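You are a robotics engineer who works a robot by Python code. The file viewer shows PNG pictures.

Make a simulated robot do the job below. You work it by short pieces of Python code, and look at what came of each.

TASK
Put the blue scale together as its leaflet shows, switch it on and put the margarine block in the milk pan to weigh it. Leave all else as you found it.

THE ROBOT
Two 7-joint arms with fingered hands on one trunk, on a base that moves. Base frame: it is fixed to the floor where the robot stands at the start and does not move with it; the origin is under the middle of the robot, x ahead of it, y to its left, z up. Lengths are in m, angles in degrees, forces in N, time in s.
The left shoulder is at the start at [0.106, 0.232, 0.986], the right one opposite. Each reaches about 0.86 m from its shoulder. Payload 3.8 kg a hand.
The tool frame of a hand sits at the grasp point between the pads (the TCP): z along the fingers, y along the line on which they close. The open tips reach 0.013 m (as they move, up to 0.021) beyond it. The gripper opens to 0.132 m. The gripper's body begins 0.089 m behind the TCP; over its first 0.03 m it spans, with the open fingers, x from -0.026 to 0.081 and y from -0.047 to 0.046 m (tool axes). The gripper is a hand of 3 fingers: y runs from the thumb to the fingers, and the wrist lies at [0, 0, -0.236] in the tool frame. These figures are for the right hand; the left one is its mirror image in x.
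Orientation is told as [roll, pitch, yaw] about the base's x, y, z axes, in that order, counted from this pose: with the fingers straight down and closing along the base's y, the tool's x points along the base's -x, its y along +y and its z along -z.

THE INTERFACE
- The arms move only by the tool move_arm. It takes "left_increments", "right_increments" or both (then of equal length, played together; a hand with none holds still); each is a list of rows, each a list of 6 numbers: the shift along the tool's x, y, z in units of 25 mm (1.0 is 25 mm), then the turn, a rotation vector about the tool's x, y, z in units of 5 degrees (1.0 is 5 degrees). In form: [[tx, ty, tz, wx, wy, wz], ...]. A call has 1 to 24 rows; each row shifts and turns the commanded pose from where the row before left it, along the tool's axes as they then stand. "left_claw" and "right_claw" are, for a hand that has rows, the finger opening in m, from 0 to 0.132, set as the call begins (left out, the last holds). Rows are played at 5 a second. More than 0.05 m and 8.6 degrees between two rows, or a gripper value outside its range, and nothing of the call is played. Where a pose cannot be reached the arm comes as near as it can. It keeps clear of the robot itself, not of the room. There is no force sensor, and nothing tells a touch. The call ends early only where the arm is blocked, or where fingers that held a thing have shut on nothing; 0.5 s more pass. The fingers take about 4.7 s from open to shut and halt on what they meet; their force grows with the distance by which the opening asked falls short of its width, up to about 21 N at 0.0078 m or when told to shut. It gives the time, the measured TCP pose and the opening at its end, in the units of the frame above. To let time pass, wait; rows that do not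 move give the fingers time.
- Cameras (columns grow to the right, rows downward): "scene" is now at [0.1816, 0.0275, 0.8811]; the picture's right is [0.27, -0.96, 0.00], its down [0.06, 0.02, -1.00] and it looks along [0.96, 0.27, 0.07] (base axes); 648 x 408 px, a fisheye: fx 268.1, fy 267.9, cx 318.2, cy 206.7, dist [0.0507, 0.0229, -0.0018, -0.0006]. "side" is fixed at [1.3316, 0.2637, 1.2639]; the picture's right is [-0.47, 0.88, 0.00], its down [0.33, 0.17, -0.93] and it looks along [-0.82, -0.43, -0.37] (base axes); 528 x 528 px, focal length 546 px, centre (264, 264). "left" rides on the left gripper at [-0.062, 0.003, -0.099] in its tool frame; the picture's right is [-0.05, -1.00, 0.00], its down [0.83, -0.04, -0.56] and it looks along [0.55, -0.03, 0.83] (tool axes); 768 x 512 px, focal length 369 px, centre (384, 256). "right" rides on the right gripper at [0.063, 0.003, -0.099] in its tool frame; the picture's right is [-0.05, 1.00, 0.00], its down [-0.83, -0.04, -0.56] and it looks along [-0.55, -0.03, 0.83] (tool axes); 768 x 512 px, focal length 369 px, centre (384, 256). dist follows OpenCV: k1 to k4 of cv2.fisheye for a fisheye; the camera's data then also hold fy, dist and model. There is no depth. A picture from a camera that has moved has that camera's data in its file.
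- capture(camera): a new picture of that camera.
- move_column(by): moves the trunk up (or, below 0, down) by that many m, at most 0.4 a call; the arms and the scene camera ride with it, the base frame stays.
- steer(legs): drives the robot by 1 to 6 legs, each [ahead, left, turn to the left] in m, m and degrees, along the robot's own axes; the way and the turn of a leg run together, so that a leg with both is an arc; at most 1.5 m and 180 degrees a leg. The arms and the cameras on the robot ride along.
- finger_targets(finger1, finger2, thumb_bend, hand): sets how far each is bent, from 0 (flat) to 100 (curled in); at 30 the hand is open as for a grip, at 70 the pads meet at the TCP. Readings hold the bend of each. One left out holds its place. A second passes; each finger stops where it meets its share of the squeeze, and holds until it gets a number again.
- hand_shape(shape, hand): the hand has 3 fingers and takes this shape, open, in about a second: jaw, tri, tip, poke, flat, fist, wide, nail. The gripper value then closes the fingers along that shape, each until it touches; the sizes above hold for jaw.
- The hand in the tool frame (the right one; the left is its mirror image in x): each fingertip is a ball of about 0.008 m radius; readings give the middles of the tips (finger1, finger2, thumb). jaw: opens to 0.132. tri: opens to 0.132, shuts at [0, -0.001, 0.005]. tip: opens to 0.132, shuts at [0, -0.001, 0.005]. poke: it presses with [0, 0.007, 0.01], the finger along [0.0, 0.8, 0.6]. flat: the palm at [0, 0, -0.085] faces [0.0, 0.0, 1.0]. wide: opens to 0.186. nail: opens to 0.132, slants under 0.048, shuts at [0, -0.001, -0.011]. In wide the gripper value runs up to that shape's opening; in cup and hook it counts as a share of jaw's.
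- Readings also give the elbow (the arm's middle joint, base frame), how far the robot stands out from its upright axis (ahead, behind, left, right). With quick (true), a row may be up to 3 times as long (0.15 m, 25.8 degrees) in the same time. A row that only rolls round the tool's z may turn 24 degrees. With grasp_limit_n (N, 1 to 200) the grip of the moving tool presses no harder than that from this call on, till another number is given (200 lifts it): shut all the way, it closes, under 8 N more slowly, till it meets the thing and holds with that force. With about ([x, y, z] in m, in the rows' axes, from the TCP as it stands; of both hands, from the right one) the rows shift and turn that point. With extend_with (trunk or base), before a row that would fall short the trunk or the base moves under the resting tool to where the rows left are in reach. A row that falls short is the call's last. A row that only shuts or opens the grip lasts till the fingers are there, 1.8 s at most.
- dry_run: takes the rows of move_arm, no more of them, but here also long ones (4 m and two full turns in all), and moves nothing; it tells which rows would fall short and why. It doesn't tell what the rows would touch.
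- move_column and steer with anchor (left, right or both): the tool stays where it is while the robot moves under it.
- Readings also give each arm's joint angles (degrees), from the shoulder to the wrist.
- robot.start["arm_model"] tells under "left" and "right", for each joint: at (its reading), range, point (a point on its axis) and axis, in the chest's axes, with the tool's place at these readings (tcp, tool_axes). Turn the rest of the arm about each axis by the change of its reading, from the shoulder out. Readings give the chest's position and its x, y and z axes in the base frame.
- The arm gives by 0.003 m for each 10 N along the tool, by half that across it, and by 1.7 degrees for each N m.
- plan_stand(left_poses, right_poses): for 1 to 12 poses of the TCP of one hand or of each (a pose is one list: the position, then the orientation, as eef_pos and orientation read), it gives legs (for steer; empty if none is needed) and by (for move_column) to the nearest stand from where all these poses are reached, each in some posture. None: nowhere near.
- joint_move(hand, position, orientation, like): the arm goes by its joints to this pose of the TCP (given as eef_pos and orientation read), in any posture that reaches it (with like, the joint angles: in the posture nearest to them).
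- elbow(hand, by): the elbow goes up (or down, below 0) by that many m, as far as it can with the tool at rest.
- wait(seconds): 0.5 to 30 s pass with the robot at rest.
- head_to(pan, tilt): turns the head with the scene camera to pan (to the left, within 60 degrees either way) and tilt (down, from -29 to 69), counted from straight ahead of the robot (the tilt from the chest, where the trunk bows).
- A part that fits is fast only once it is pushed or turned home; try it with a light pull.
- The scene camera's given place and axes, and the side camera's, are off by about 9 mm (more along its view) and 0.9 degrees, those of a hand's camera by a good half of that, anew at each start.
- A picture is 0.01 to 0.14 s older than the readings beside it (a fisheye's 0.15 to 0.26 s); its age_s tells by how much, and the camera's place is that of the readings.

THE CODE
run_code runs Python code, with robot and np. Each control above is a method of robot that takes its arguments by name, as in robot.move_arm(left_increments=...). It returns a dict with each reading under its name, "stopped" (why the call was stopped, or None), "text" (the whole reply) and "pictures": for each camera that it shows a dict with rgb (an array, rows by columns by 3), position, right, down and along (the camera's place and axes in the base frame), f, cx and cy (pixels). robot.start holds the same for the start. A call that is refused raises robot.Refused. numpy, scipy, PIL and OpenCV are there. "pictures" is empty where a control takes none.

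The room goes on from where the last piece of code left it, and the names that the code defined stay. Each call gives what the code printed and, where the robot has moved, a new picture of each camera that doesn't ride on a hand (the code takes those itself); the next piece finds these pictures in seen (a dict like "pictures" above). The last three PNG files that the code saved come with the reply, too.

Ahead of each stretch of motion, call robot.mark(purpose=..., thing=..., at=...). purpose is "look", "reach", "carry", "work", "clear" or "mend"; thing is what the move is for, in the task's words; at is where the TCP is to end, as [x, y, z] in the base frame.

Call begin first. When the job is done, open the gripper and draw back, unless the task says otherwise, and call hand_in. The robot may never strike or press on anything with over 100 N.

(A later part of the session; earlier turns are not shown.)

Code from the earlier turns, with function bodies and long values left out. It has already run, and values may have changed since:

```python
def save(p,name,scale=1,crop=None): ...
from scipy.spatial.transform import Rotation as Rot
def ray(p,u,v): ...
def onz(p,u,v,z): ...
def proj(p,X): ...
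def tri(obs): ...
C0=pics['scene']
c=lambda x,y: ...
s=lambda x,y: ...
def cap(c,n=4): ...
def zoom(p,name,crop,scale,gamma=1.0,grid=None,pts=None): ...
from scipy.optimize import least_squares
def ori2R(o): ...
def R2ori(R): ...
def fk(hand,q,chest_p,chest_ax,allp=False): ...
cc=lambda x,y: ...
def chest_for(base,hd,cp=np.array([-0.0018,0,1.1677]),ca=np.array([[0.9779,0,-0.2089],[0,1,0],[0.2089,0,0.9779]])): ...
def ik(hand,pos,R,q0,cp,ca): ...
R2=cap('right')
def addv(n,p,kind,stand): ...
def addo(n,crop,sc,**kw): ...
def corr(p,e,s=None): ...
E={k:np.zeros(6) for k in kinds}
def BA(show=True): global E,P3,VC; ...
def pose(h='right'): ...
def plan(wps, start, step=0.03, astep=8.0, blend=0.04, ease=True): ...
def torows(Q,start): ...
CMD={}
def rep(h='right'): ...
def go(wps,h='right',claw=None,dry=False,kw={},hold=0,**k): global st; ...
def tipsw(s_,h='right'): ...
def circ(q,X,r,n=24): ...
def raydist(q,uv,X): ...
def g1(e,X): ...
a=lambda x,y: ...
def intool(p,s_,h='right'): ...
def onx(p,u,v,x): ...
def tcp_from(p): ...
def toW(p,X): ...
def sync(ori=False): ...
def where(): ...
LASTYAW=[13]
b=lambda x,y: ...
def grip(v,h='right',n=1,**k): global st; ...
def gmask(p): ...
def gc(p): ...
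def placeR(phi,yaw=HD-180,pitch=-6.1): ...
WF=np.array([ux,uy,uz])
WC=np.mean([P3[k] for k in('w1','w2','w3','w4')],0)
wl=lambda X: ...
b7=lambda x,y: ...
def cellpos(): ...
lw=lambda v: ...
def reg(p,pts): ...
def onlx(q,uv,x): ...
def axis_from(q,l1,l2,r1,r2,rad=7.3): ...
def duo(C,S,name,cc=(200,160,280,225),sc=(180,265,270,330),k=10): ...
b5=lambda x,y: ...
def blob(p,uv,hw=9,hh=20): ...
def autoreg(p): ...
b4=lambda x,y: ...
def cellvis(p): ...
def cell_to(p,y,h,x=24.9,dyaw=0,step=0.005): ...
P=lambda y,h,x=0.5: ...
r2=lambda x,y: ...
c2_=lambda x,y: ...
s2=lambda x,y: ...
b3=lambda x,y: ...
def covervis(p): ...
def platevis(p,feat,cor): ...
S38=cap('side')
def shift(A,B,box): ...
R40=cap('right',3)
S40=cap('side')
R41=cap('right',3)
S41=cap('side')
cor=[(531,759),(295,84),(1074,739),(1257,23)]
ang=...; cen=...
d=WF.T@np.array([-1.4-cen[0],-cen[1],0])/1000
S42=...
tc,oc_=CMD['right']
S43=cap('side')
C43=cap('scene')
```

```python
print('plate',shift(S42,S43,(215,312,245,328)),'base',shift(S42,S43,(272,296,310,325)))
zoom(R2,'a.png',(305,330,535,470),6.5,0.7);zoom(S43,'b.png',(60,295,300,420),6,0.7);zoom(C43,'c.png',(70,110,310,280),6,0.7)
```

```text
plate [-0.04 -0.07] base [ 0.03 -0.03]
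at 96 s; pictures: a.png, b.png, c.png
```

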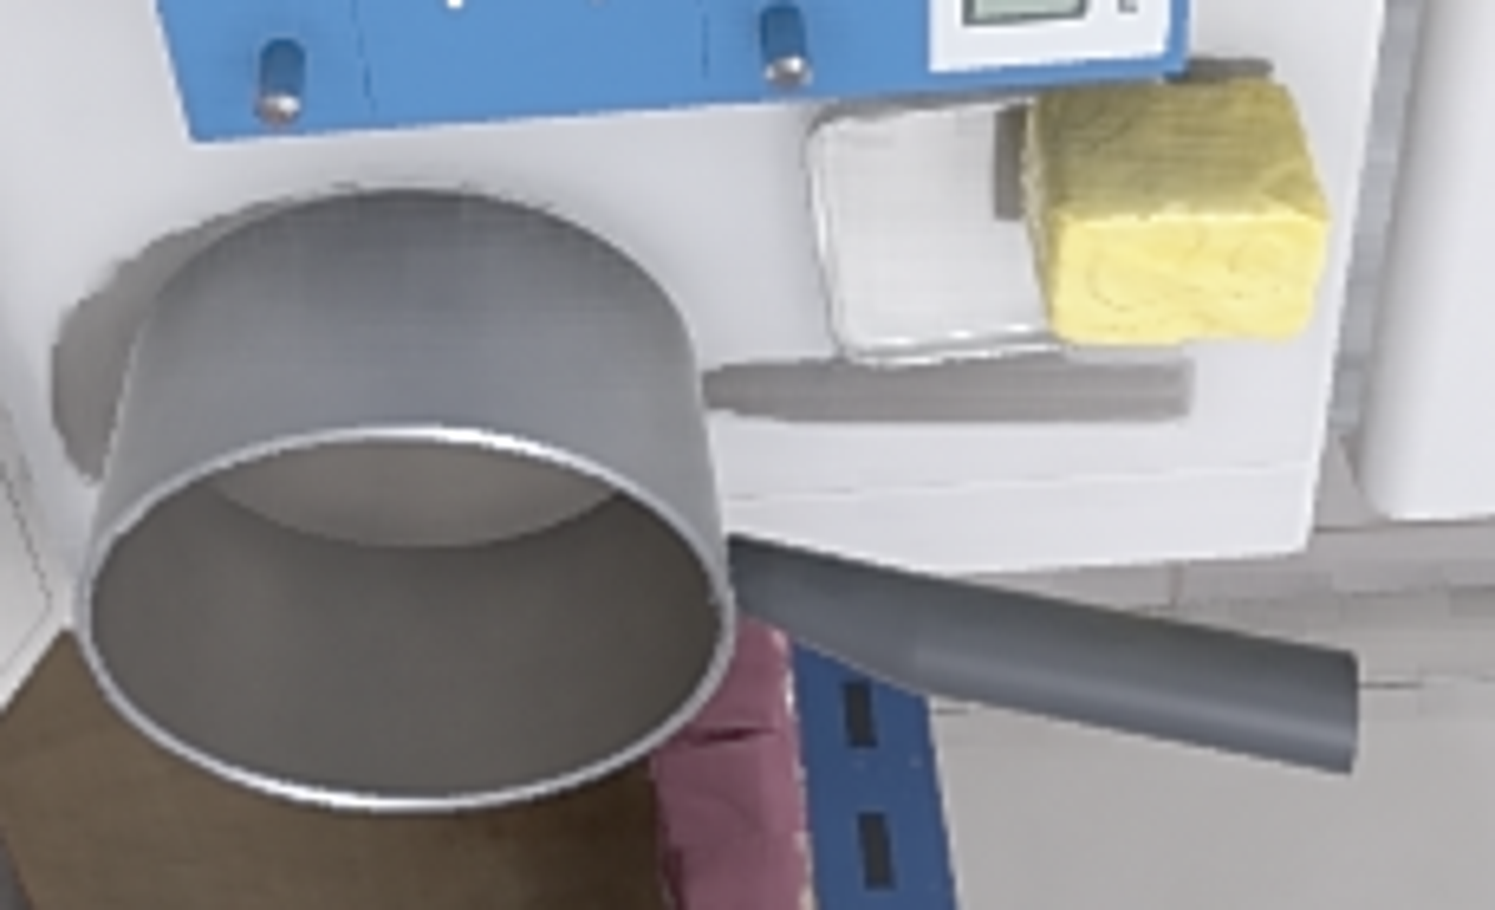

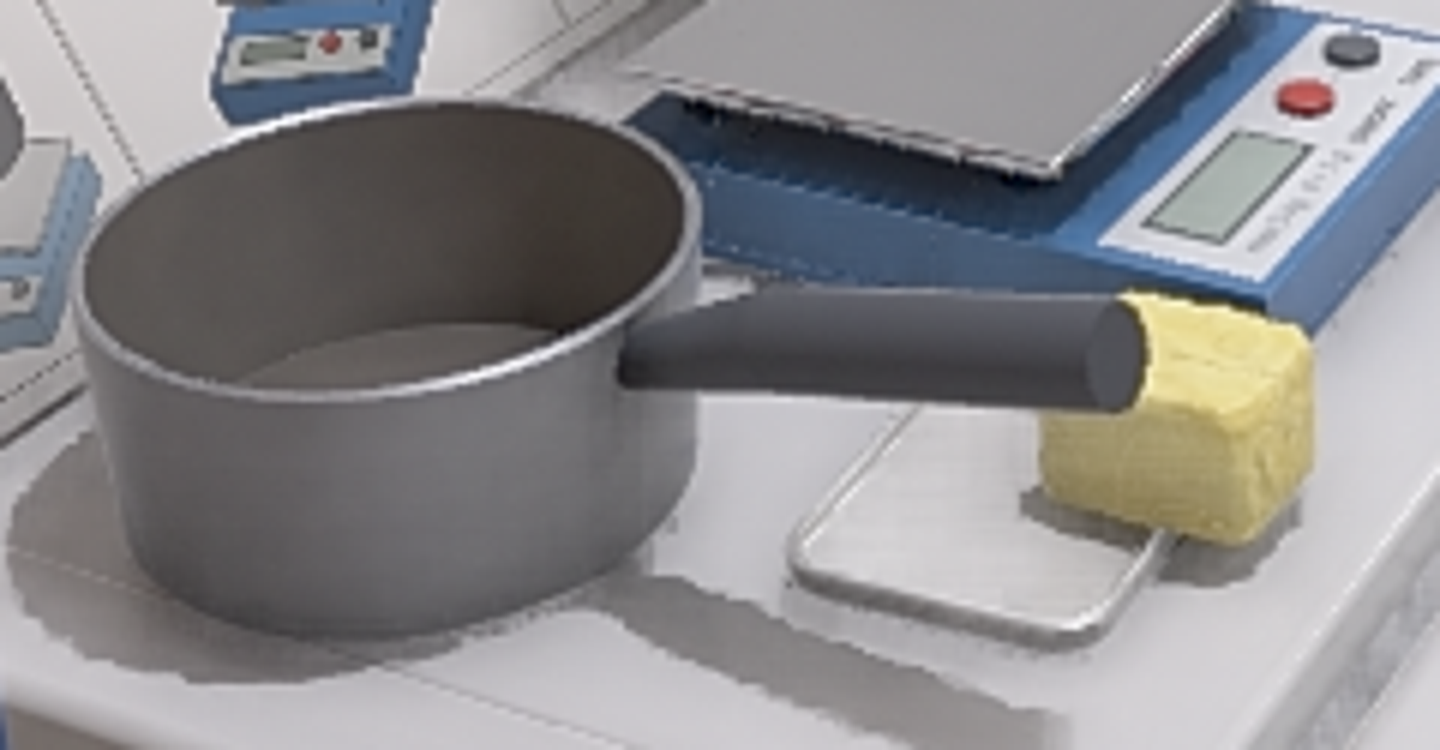

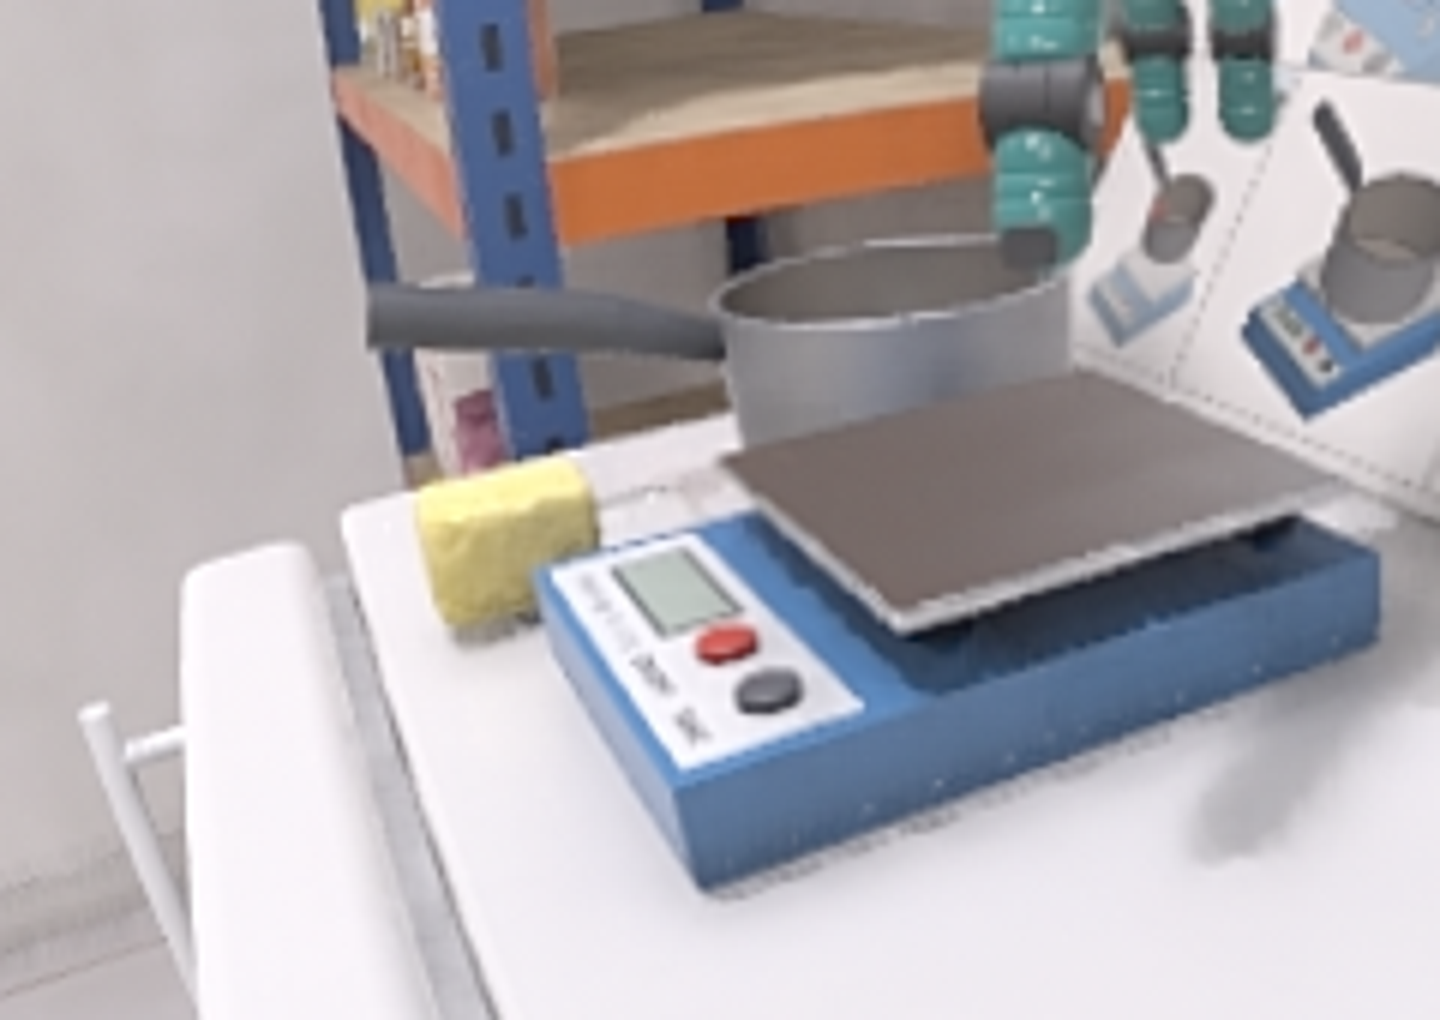

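```python
qC=corr(C43,E['scene'])
ra=lambda x,y:(VC['R2'],305+x/6.5,330+y/6.5);sa=lambda x,y:(VC['S'],60+x/6,295+y/6);ca_=lambda x,y:(qC,70+x/6,110+y/6)
rim=[ra(83,615),ra(410,432),ra(729,610),ra(410,806),ra(200,472),ra(620,487),ra(620,755),ra(190,762),sa(77,280),sa(330,396),sa(692,215),sa(450,102),sa(560,350),sa(200,155),sa(160,375),sa(620,130)]
def fitrim(rim,x0=(0.87,-0.19,0.915,0.063)):
    s_=least_squares(lambda x:[(np.linalg.norm(onz(p,u,v,x[2])[:2]-x[:2])-x[3])*1000 for p,u,v in rim],x0,x_scale=0.001);print(s_.x,s_.fun.round(1));return s_.x
pan=fitrim(rim)
he=tri([ra(1355,712),sa(1116,355),ca_(368,316)]);print('handle end',he,np.degrees(np.arctan2(he[0][1]-pan[1],he[0][0]-pan[0])))
print('root',tri([ra(730,572),sa(632,360),ca_(726,338)]))
print('marg',tri([ra(1327,212),sa(1300,328),ca_(422,520)]),tri([ra(1308,338),sa(1235,410),ca_(418,488)]),tri([ra(1058,222),sa(1130,293),ca_(585,487)]))
print('door handle',tri([ca_(94,710),(VC['S'],336,497),(VC['R2'],570,374)]))
for v in (700,740):
    print('post',tri([ra(860,715),ca_(540,378)]),tri([ra(875,850),ca_(540,378)]),tri([ra(875,850),ca_(528,295)]));break
o1_,d1=ray(*ca_(505,135));o2_,d2=ray(VC['S'],10,250)
A=np.array([d1[:2],-d2[:2]]).T;k=np.linalg.solve(A,(o2_-o1_)[:2]);print('post xy',o1_+k[0]*d1)
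q0=corr(C0,E['scene']);print('table leg',onz(q0,161,381,0),onz(q0,102,330,0), onz(q0,25,402,0.17))
print(robot.plan_stand(right_poses=[[pan[0],pan[1],0.90,0,0,-88],[pan[0],pan[1],0.97,0,0,-88],[0.688,-0.157,0.945,0,0,-177],[0.79,-0.03,0.885,0,0,-177]])['text'])
```

```text
[ 0.8709 -0.1881  0.9141  0.0647] [-0.3  0.8  0.5  1.   0.3 -0.5 -1.4  2.4 -0.8 -1.1  0.4 -1.   0.9 -0.7 -0.5 -0.1]
handle end (array([ 0.8711, -0.006 ,  0.9362]), array([0.0006, 0.0002, 0.0005])) 89.93467103027929
root (array([ 0.8717, -0.123 ,  0.9031]), array([0.001 , 0.0009, 0.0017]))
marg (array([ 0.7818, -0.0102,  0.8927]), array([0.0014, 0.0017, 0.0017])) (array([ 0.8167, -0.0097,  0.8925]), array([0.0004, 0.0002, 0.0005])) (array([ 0.7822, -0.0569,  0.8904]), array([0.0024, 0.0024, 0.001 ]))
door handle (array([0.907 , 0.1214, 0.8166]), array([0.0016, 0.0006, 0.0014]))
post (array([ 1.0008, -0.0792,  0.8669]), array([0.01, 0.01])) (array([ 1.0868, -0.0794,  0.8507]), array([0.0009, 0.0009])) (array([ 0.9947, -0.0799,  0.9029]), array([0.0103, 0.0103]))
post xy [ 1.0875 -0.0806  0.9639]
table leg [1.1434 1.1852 0.    ] [1.3496 2.127  0.    ] [0.4666 1.2488 0.17  ]
legs: [[0.375, 0.3, 0.0]]
by: 0.0
at 96 s; pictures: scene, side
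```

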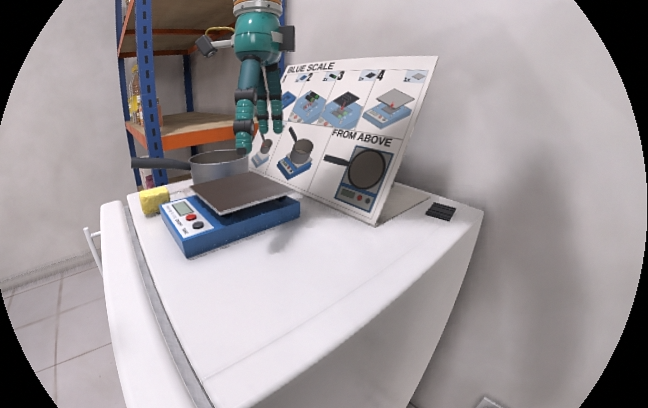

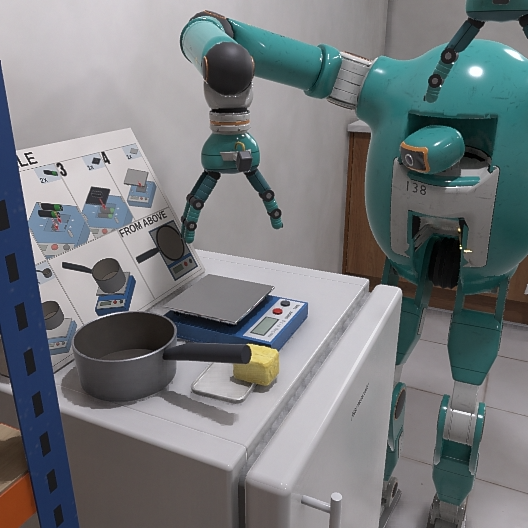

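```python
robot.mark(purpose='reach',thing='milk pan',at=[0.871,-0.185,0.90])
st=robot.steer(legs=[[-0.012,0.372,0],[0.41,0,0]]);print(st['stopped'],st['robot x, y, heading'])
if not st['stopped']:
    st=robot.head_to(pan=-60,tilt=22)
CMD['right']=None;LASTYAW[0]=-130;rep()
```

```text
None [0.502, 0.445, -0.2]
t 103.8 stop None 
 pos [1.0194, 0.198, 0.9895] ori [-0.1, 0.1, -130.5] open 0.1317 bend [30.0, 30.0, 30.0] 
 tips [[0.0123, 0.0743, 0.0047], [-0.0111, 0.0738, 0.0055], [0.0002, -0.0763, 0.0039]] 
 q [107.4, 66.5, -92.7, 90.5, 106.3, -80.1, 84.2] elbow [0.7883, 0.0162, 1.2686] chest [0.4993, 0.4464, 1.1695] base [0.5022, 0.445, -0.2]
at 104 s; pictures: scene, side
```

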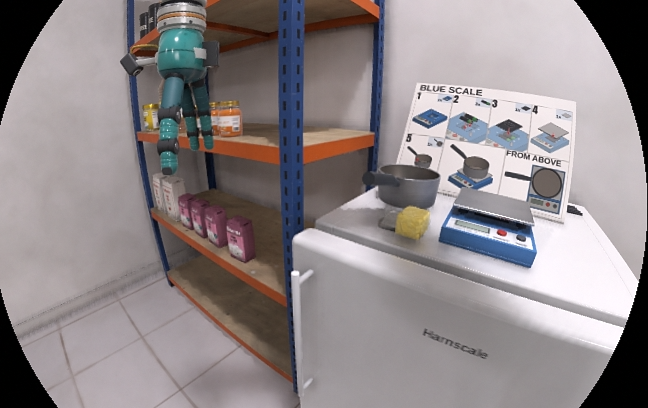

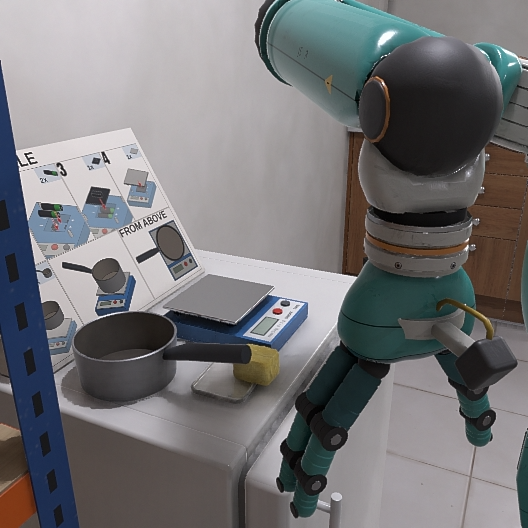

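```python
C44=cap('scene');zoom(C44,'c.png',(355,75,590,275),6,0.9)
robot.mark(purpose='reach',thing='milk pan',at=[0.871,-0.187,0.911])
st=robot.hand_shape(shape='wide',hand='right');rep()
t,o=sync(True)
opn=(0,0,-90)
w=[((0.89,0.0,0.995),(0,0,-105)),((0.871,-0.186,0.985),opn),((0.871,-0.186,0.955),opn)]
go(w,dry=True,blend=0.05)
```

```text
t 104.7 stop None 
 pos [1.0194, 0.198, 0.9894] ori [-0.1, 0.1, -130.5] open 0.1837 bend [5.0, 4.0, 0.0] 
 tips [[0.0121, 0.1001, -0.0116], [-0.0125, 0.0996, -0.011], [0.0005, -0.1003, -0.0157]] 
 q [107.4, 66.5, -92.7, 90.5, 106.3, -80.1, 84.2] elbow [0.7883, 0.0162, 1.2686] chest [0.4993, 0.4464, 1.1695] base [0.5022, 0.445, -0.2]
tcp [1.0206 0.1993 0.9895] [  -0.189    -0.1398 -130.4112]
16 rows
every row is in reach
right fingertips at the last pose, as now bent (base frame): [[0.969, -0.174, 0.965], [0.969, -0.198, 0.965], [0.768, -0.186, 0.969]]
at 105 s; pictures: scene, side, c.png
```

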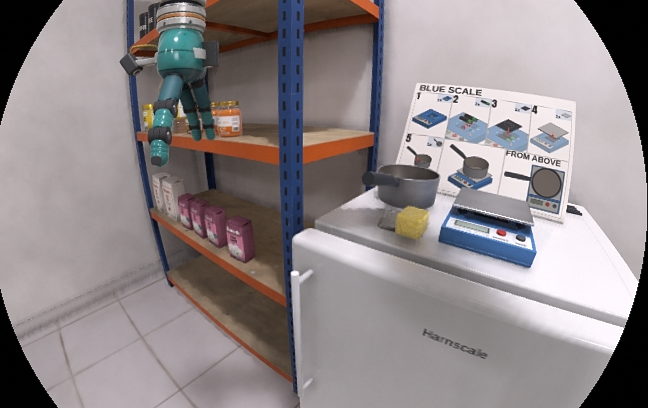

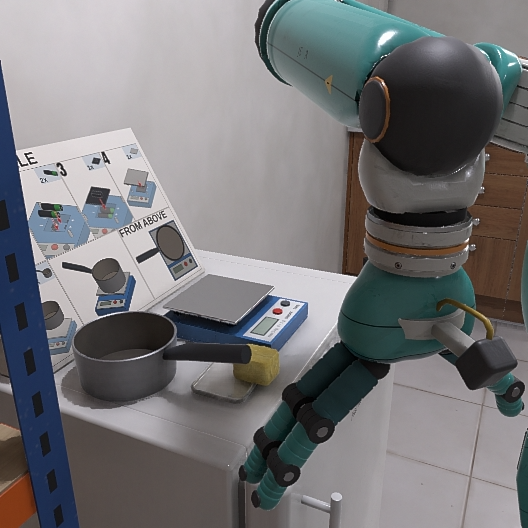

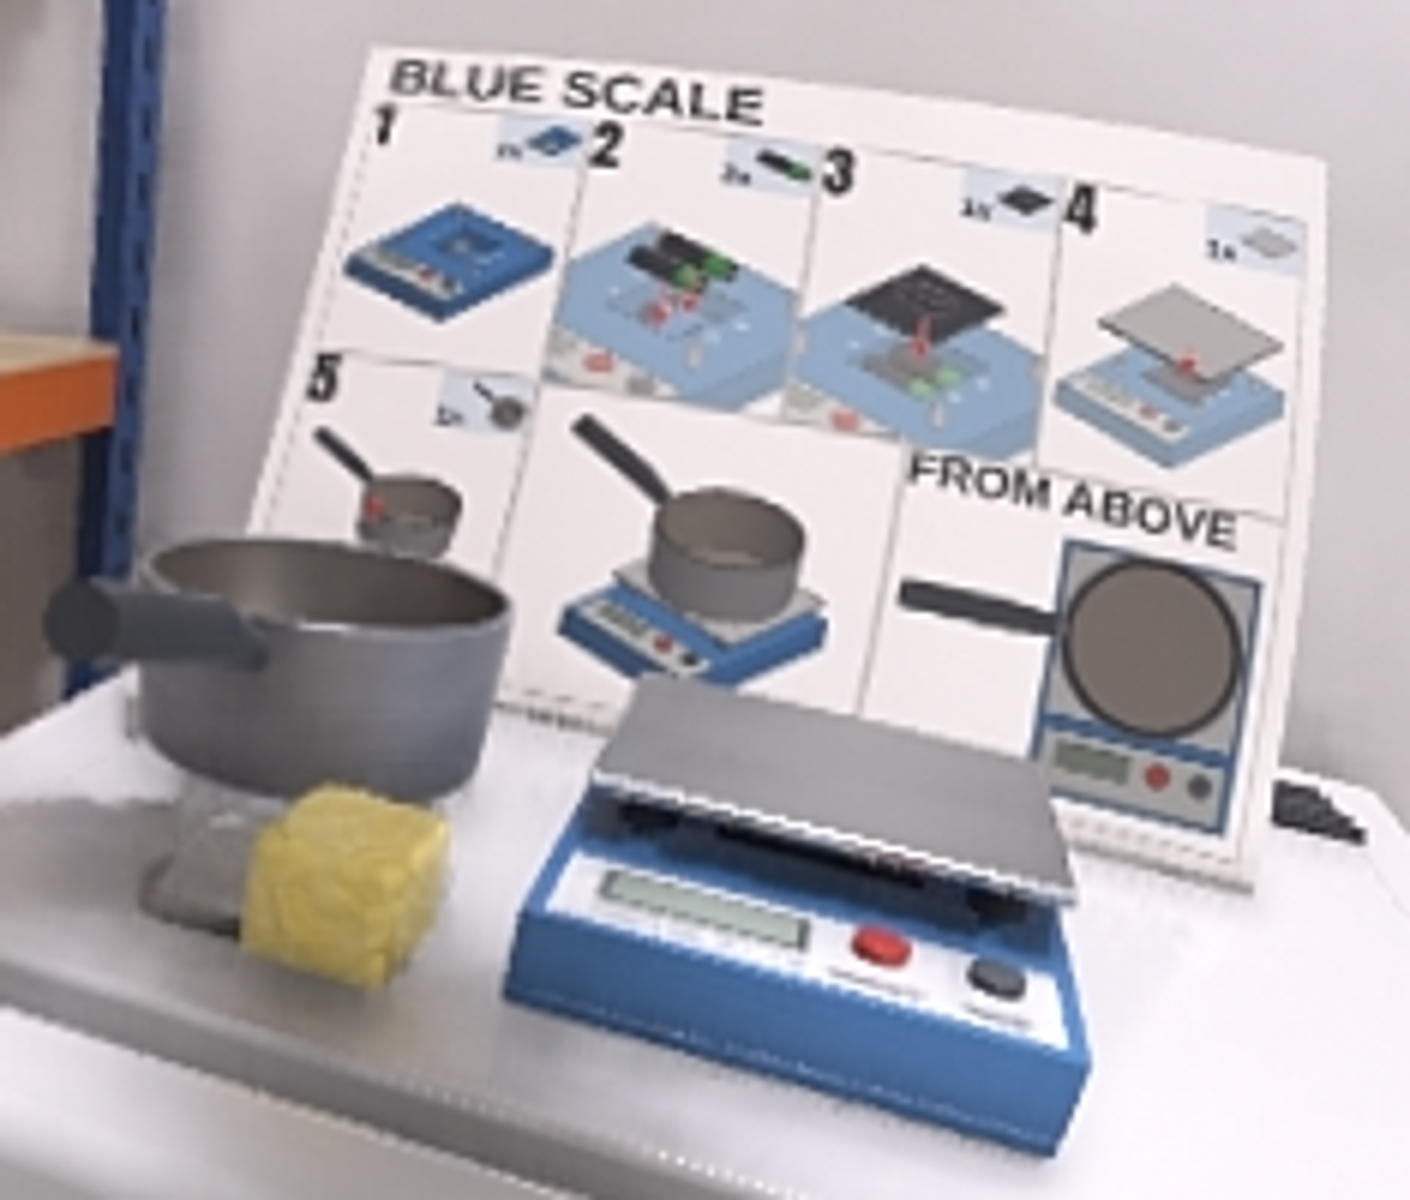

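```python
go(w,blend=0.05,claw=0.152);where()
R45=cap('right',3);save(R45,'r.png',2);duo(cap('scene'),cap('side'),'c.png',cc=(345,90,495,245),sc=(40,230,280,420),k=4)
```

```text
t 109.1 stop None 
 pos [0.8682, -0.1872, 0.9543] ori [-0.1, 0.0, -90.3] open 0.1526 bend [21.0, 21.0, 15.0] 
 tips [[0.0119, 0.0842, -0.0015], [-0.012, 0.0836, -0.0011], [-0.0004, -0.0848, -0.0023]] 
 q [85.8, 106.9, -93.0, 80.4, 110.5, -74.4, -11.4] elbow [0.5899, -0.1016, 1.2612] chest [0.4993, 0.4464, 1.1695] base [0.5022, 0.445, -0.2]
tcp [ 0.8689 -0.1852  0.9536] [ -0.1523   0.0021 -90.1155] cmd (array([ 0.871, -0.186,  0.955]), array([  0.,   0., -90.]))
at 109 s; pictures: scene, side, r.png, c.png
```

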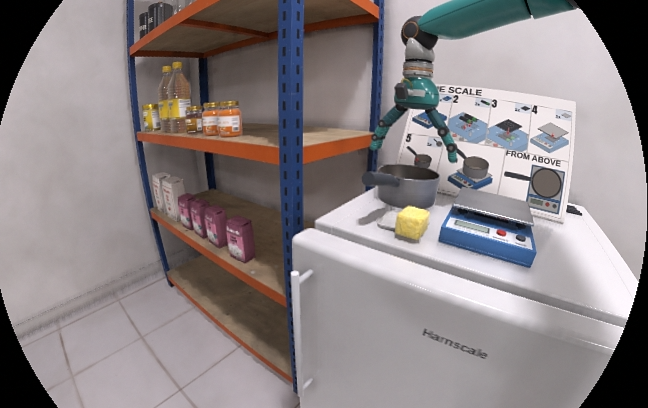

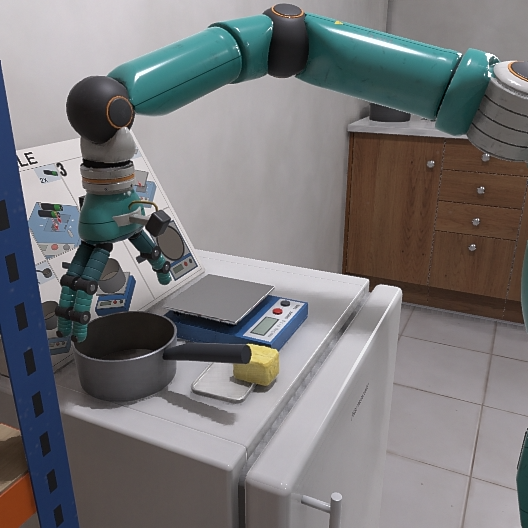

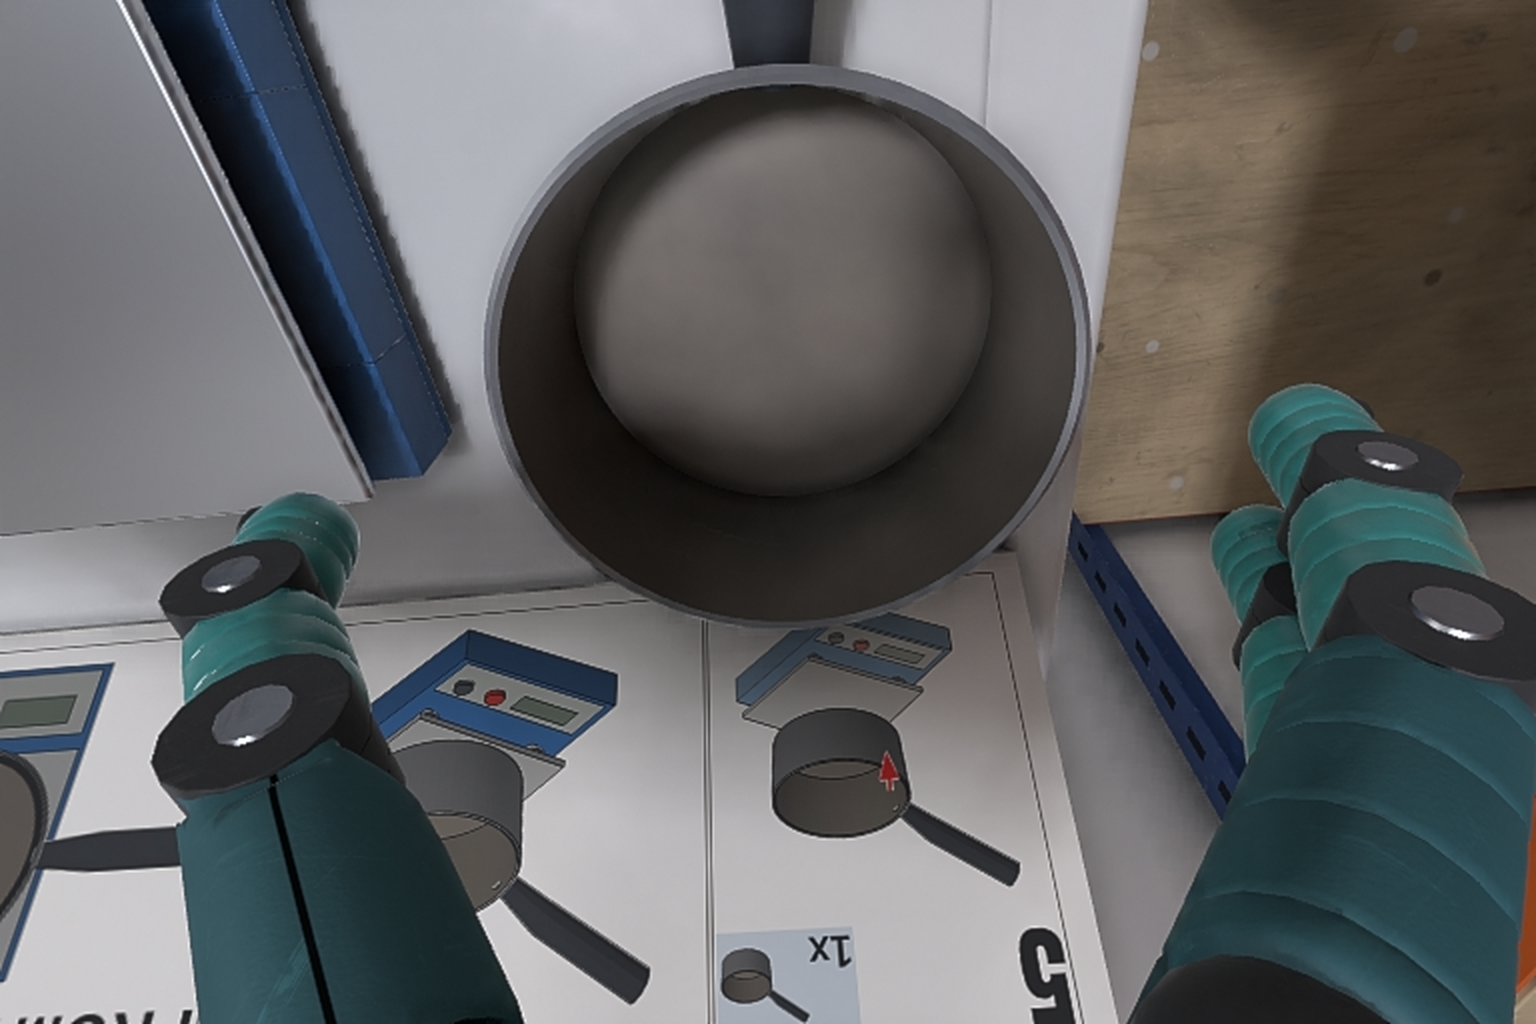

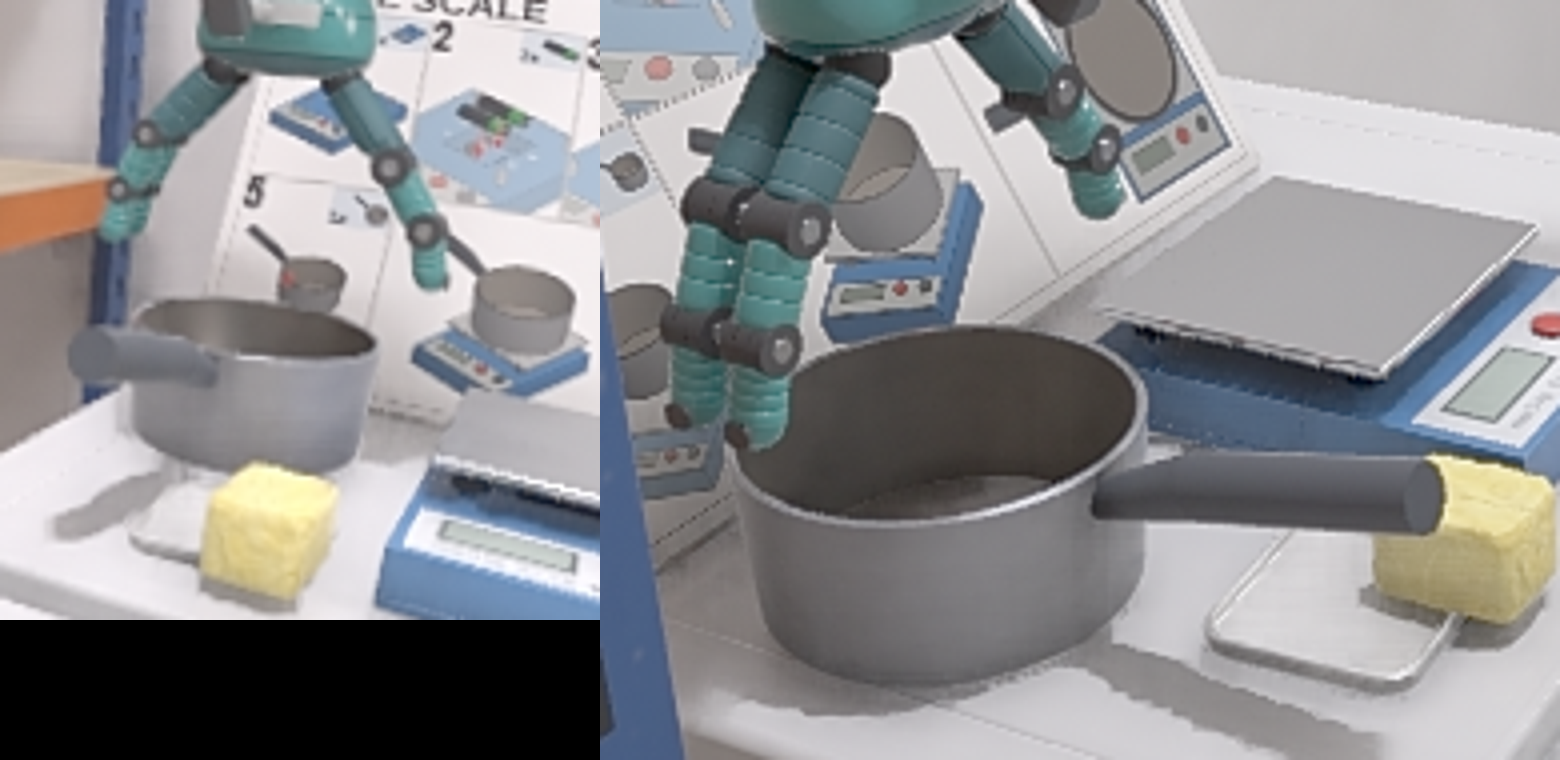

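```python
q=corr(R45,E['right'])
def fitc(q,pts,z):
    X=np.array([onz(q,u/2,v/2,z)[:2] for u,v in pts]);s_=least_squares(lambda x:(np.linalg.norm(X-x[:2],axis=1)-x[2])*1000,np.r_[X.mean(0),0.06],x_scale=0.001);print(s_.x,s_.fun.round(1));return s_.x
pc_=fitc(q,[(484,350),(790,63),(1091,340),(790,629),(560,149),(1010,139),(610,580),(1000,549)],0.9135)
fitc(q,[(575,290),(991,280),(785,496),(640,445),(930,440)],0.8545)
print('handle',onz(q,772/2,62/2,0.905),onz(q,768/2,2/2,0.909))
print('base corner',wl(onz(q,421/2,476/2,WC[2])),'seams',wl(onz(q,252/2,94/2,WC[2])),wl(onz(q,371/2,364/2,WC[2])),'plate',wl(onz(q,373/2,498/2,WC[2]+0.017)))
```

```text
[ 0.8696 -0.1848  0.0659] [-0.6 -0.7 -0.6 -0.2  0.8  0.7  0.3  0.4]
[ 0.8696 -0.1869  0.0595] [-0.1 -0.3 -0.8  0.4  0.7]
handle [ 0.8701 -0.1197  0.905 ] [ 0.8699 -0.1108  0.909 ]
base corner [ 72.88 -61.79   0.  ] seams [71.63 34.58  0.  ] [ 72.32 -27.4    0.  ] plate [ 68.08 -57.82  17.  ]
at 109 s; pictures: none, as the robot has not moved
```

```python
t,o=sync(True)
tg=np.array([0.8697,-0.184,0.9085])
go([(tg+[0,0,0.025],opn),(tg,opn)],step=0.013,blend=0.008);where()
grip(0.11,grasp_limit_n=18);where()
R46=cap('right',3);save(R46,'a.png',2)
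if 0.122<st['right_opening']<0.14:
    robot.mark(purpose='carry',thing='milk pan',at=[0.689,-0.154,0.955])
    t,o=sync(True)
    go([(t+[0,0,0.022],o)],step=0.008);where()
    R47=cap('right',3);save(R47,'r.png',2)
duo(cap('scene'),cap('side'),'c.png',cc=(345,90,495,245),sc=(40,230,280,420),k=4)
```

```text
tcp [ 0.8689 -0.1852  0.9536] [ -0.1523   0.0021 -90.1155]
t 110.5 stop None 
 pos [0.8701, -0.185, 0.9087] ori [-0.1, 0.0, -90.3] open 0.1526 bend [21.0, 21.0, 15.0] 
 tips [[0.0119, 0.0842, -0.0015], [-0.012, 0.0836, -0.0011], [-0.0004, -0.0848, -0.0023]] 
 q [81.0, 104.1, -95.0, 79.9, 111.8, -67.3, -11.6] elbow [0.6025, -0.1016, 1.2527] chest [0.4992, 0.4464, 1.1695] base [0.5022, 0.445, -0.2]
tcp [ 0.8711 -0.1848  0.9098] [ -0.1232   0.0197 -90.0565] cmd (array([ 0.8697, -0.184 ,  0.9085]), array([  0.,   0., -90.]))
t 112.0 stop None 
 pos [0.8701, -0.1849, 0.9092] ori [-0.3, 0.0, -90.2] open 0.124 bend [35.0, 35.0, 31.0] 
 tips [[0.012, 0.0653, 0.0069], [-0.0122, 0.0653, 0.0061], [0.0003, -0.0771, 0.0034]] 
 q [81.1, 103.9, -95.0, 79.8, 111.7, -67.7, -11.5] elbow [0.6008, -0.1036, 1.2471] chest [0.4993, 0.4465, 1.1695] base [0.5022, 0.445, -0.2]
tcp [ 0.8713 -0.1844  0.9103] [ -0.3129  -0.1117 -90.2169] cmd (array([ 0.8697, -0.184 ,  0.9085]), array([  0.,   0., -90.]))
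tcp [ 0.8713 -0.1844  0.9103] [ -0.3129  -0.1117 -90.2169]
t 113.2 stop None 
 pos [0.8689, -0.1851, 0.9303] ori [0.2, 0.2, -90.2] open 0.1239 bend [35.0, 35.0, 31.0] 
 tips [[0.012, 0.0653, 0.0069], [-0.0116, 0.0659, 0.0053], [0.0004, -0.0761, 0.004]] 
 q [82.4, 105.7, -93.2, 80.5, 111.2, -70.5, -11.4] elbow [0.5956, -0.1017, 1.2548] chest [0.4994, 0.4462, 1.1695] base [0.5022, 0.445, -0.2]
tcp [ 0.8703 -0.185   0.9299] [  0.1276  -0.0201 -90.0835] cmd (array([ 0.8713, -0.1844,  0.9323]), array([ -0.3129,  -0.1117, -90.2169]))
at 113 s; pictures: scene, side, a.png, r.png, c.png
```

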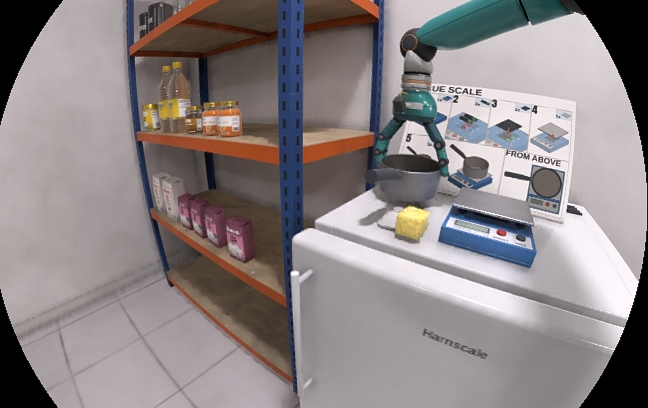

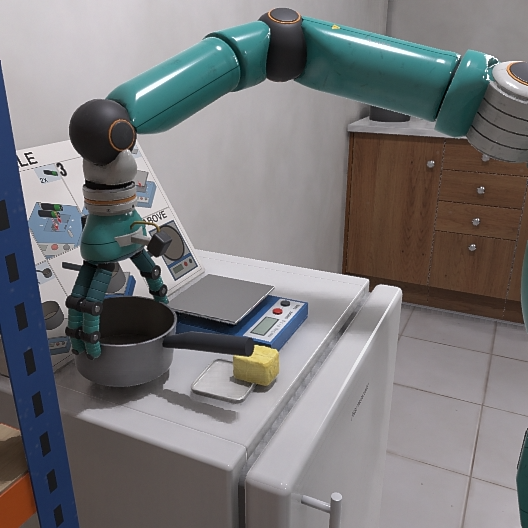

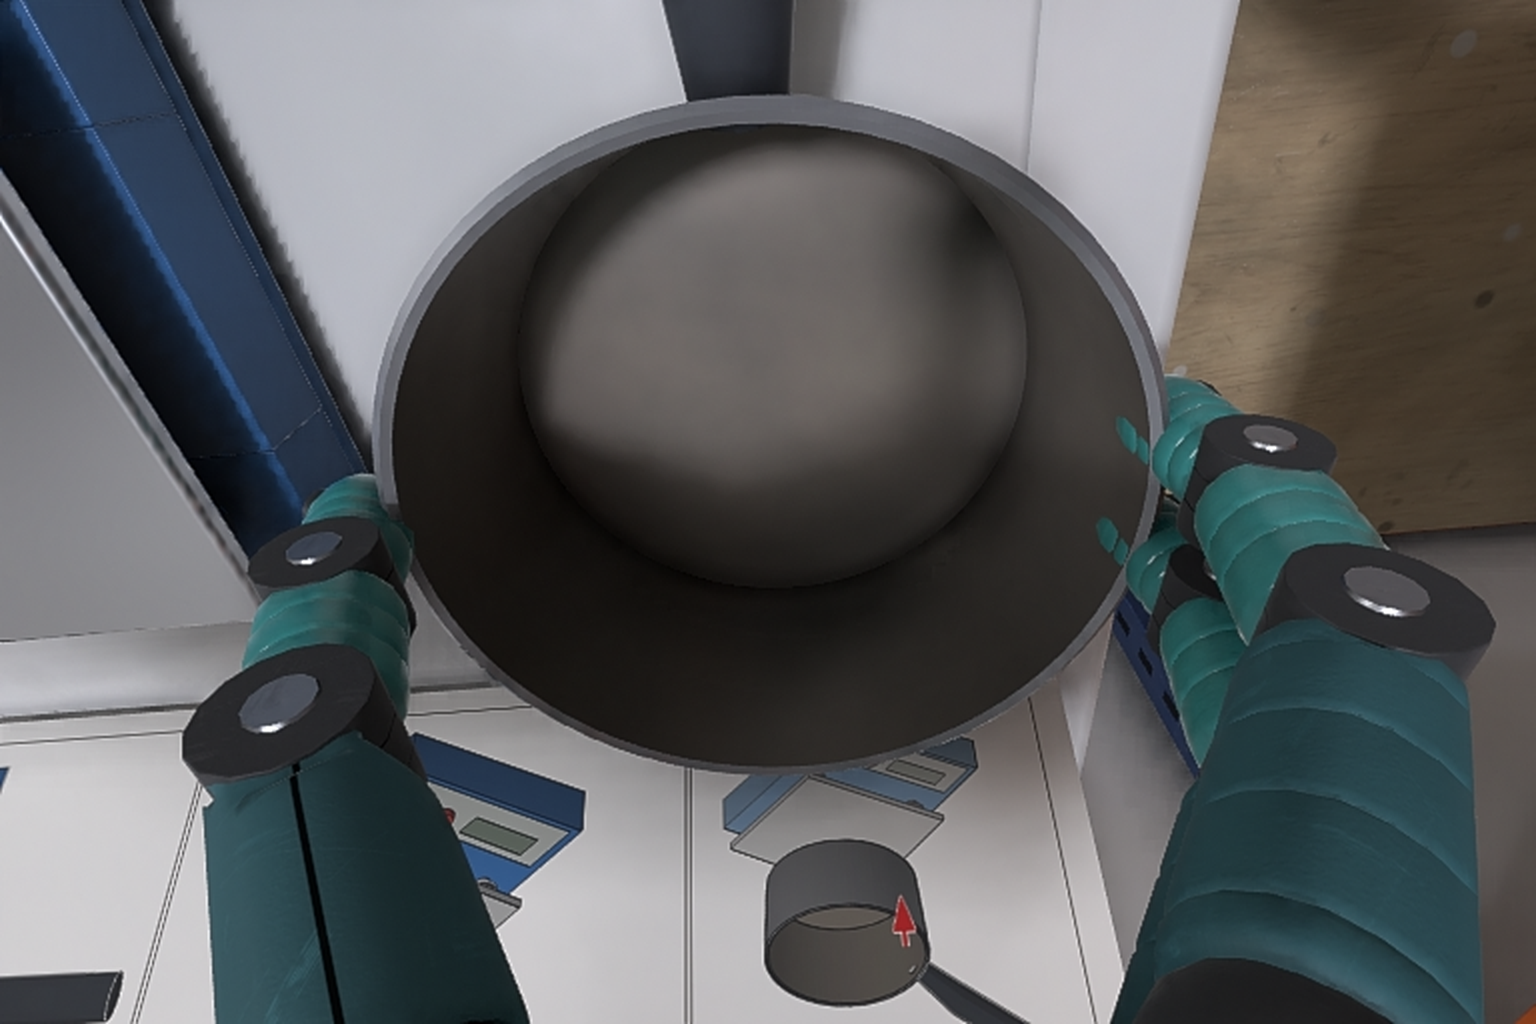

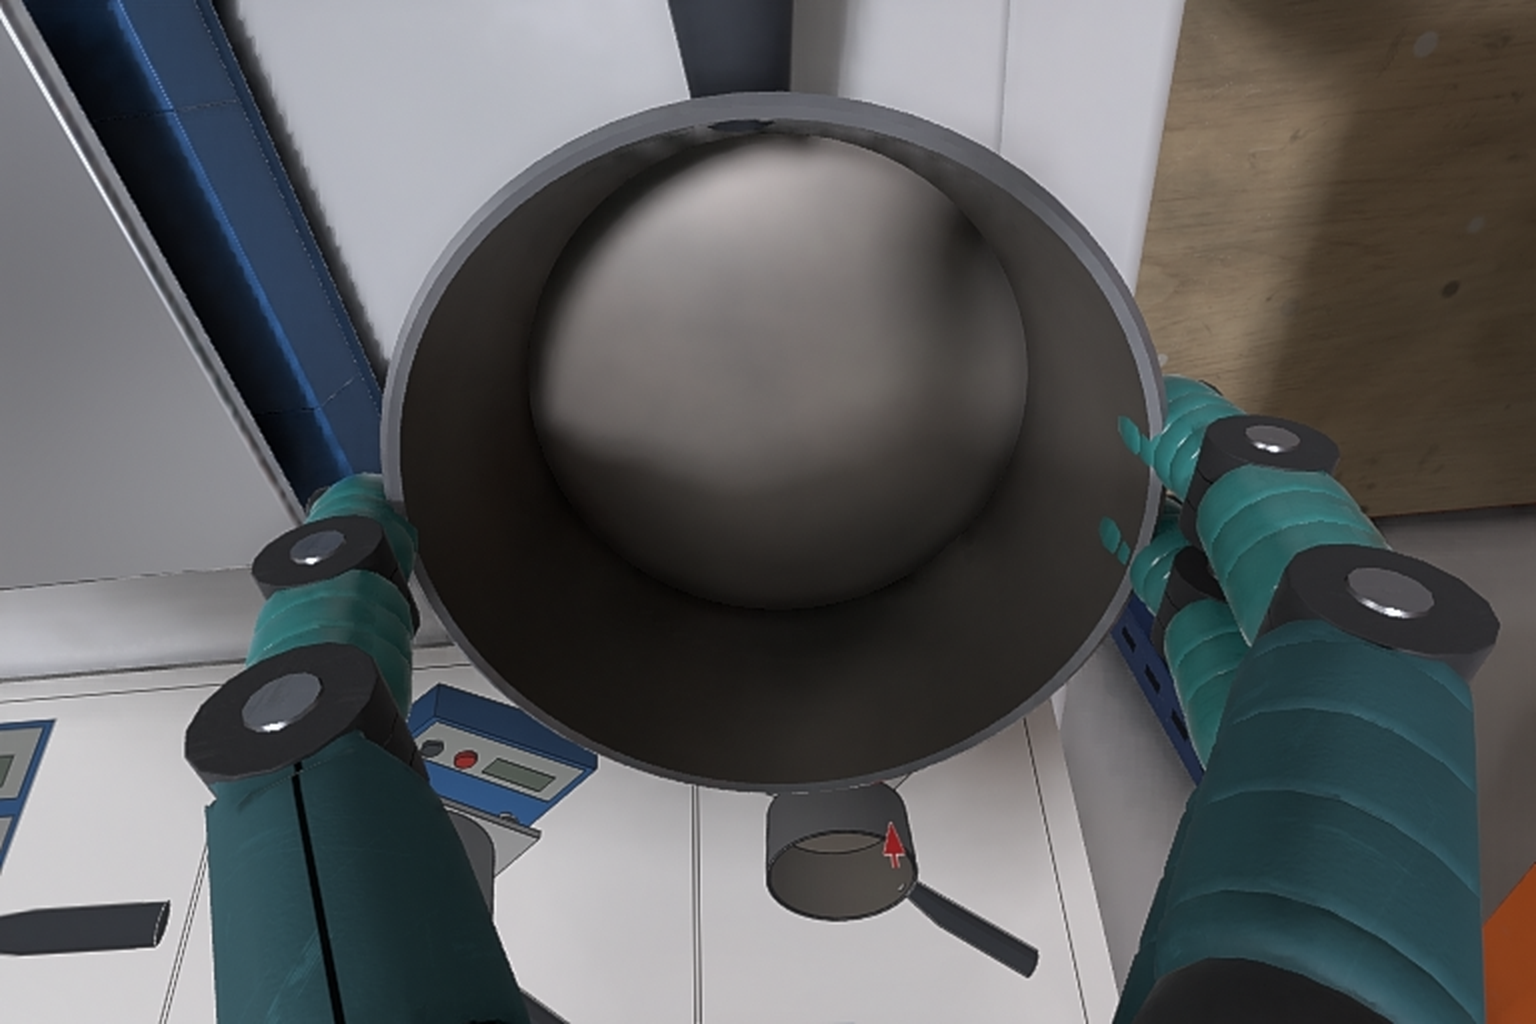

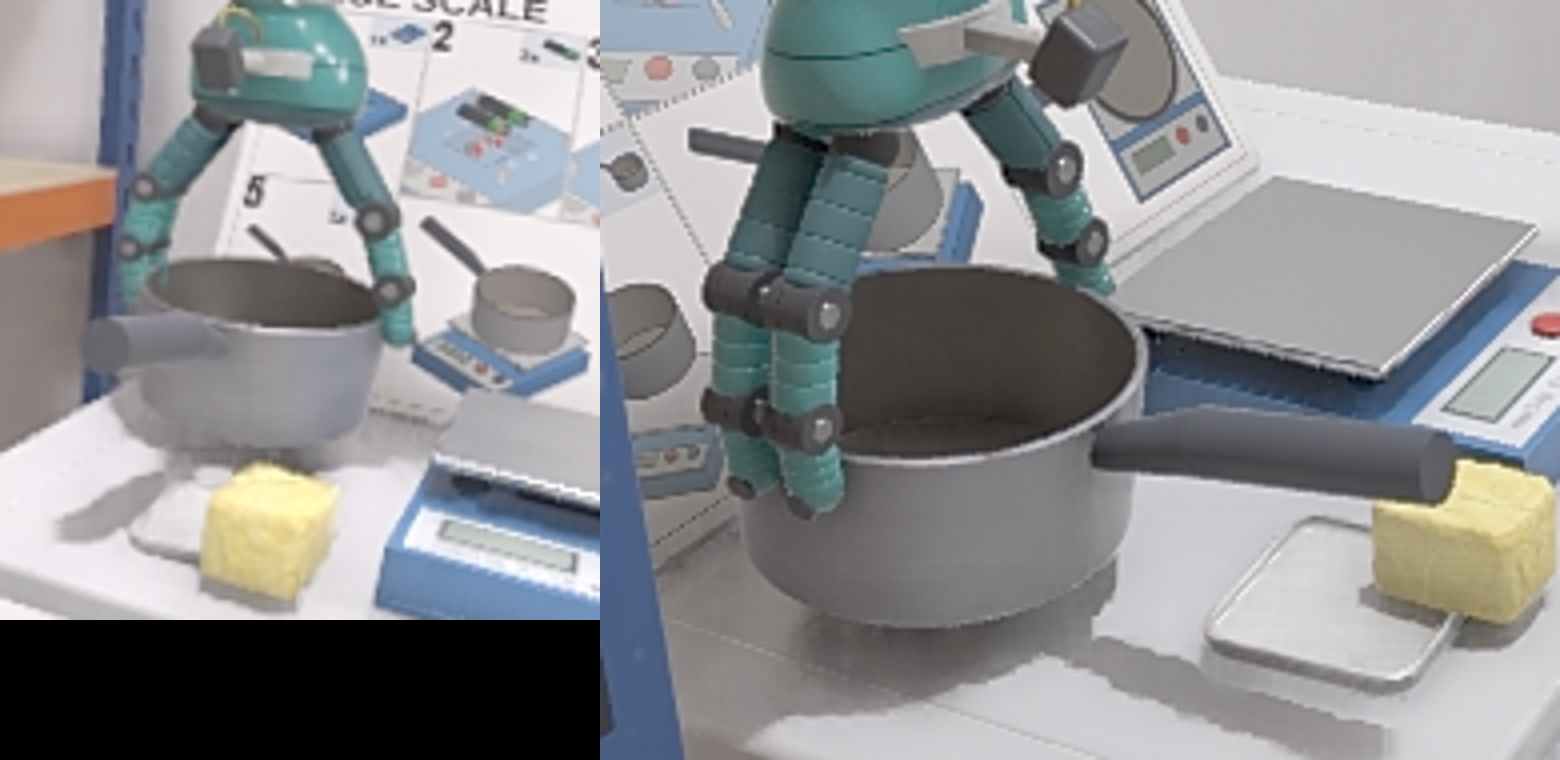

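```python
def toolcam(p):
    q=corr(p,E['right']);t,R=tcp_from(p);o=dict(q);o['position']=R.T@(q['position']-t)
    for k in('right','down','along'): o[k]=R.T@q[k]
    return o
def panfit(p,rimp,botp,r1=0.0659,r2=0.0595,H=0.059):
    q=toolcam(p)
    def f(x):
        n=Rot.from_rotvec([x[3],x[4],0],degrees=True).apply([0,0,1]);res=[]
        for pts,c_,r_ in((rimp,x[:3]/1000,r1),(botp,x[:3]/1000+H*n,r2)):
            for u,v in pts:
                o,d=ray(q,u/2,v/2);X=o+d*((c_-o)@n)/(d@n);res.append((np.linalg.norm(X-c_)-r_)*1000)
        return res
    s_=least_squares(f,np.zeros(5));print(s_.x.round(2),np.round(s_.fun,1));return s_.x
x46=panfit(R46,[(373,440),(775,94),(1169,420),(770,774),(500,171),(1050,174),(500,688),(1050,686)],[(519,365),(1027,345),(778,588)])
x47=panfit(R47,[(381,445),(780,91),(1168,430),(775,792)],[(529,380),(1028,365),(782,610),(785,134)])
```

```text
[-0.43 -3.04 -4.76 -0.57 -1.12] [-0.3 -0.9 -0.6 -1.3  0.5  0.8  0.6  0.8  0.2  0.1  0.5]
[-0.89 -3.2  -3.59 -1.41 -5.66] [ 0.1 -0.2  0.1 -0.7  0.4  0.5  0.6 -0.1]
at 113 s; pictures: none, as the robot has not moved
```

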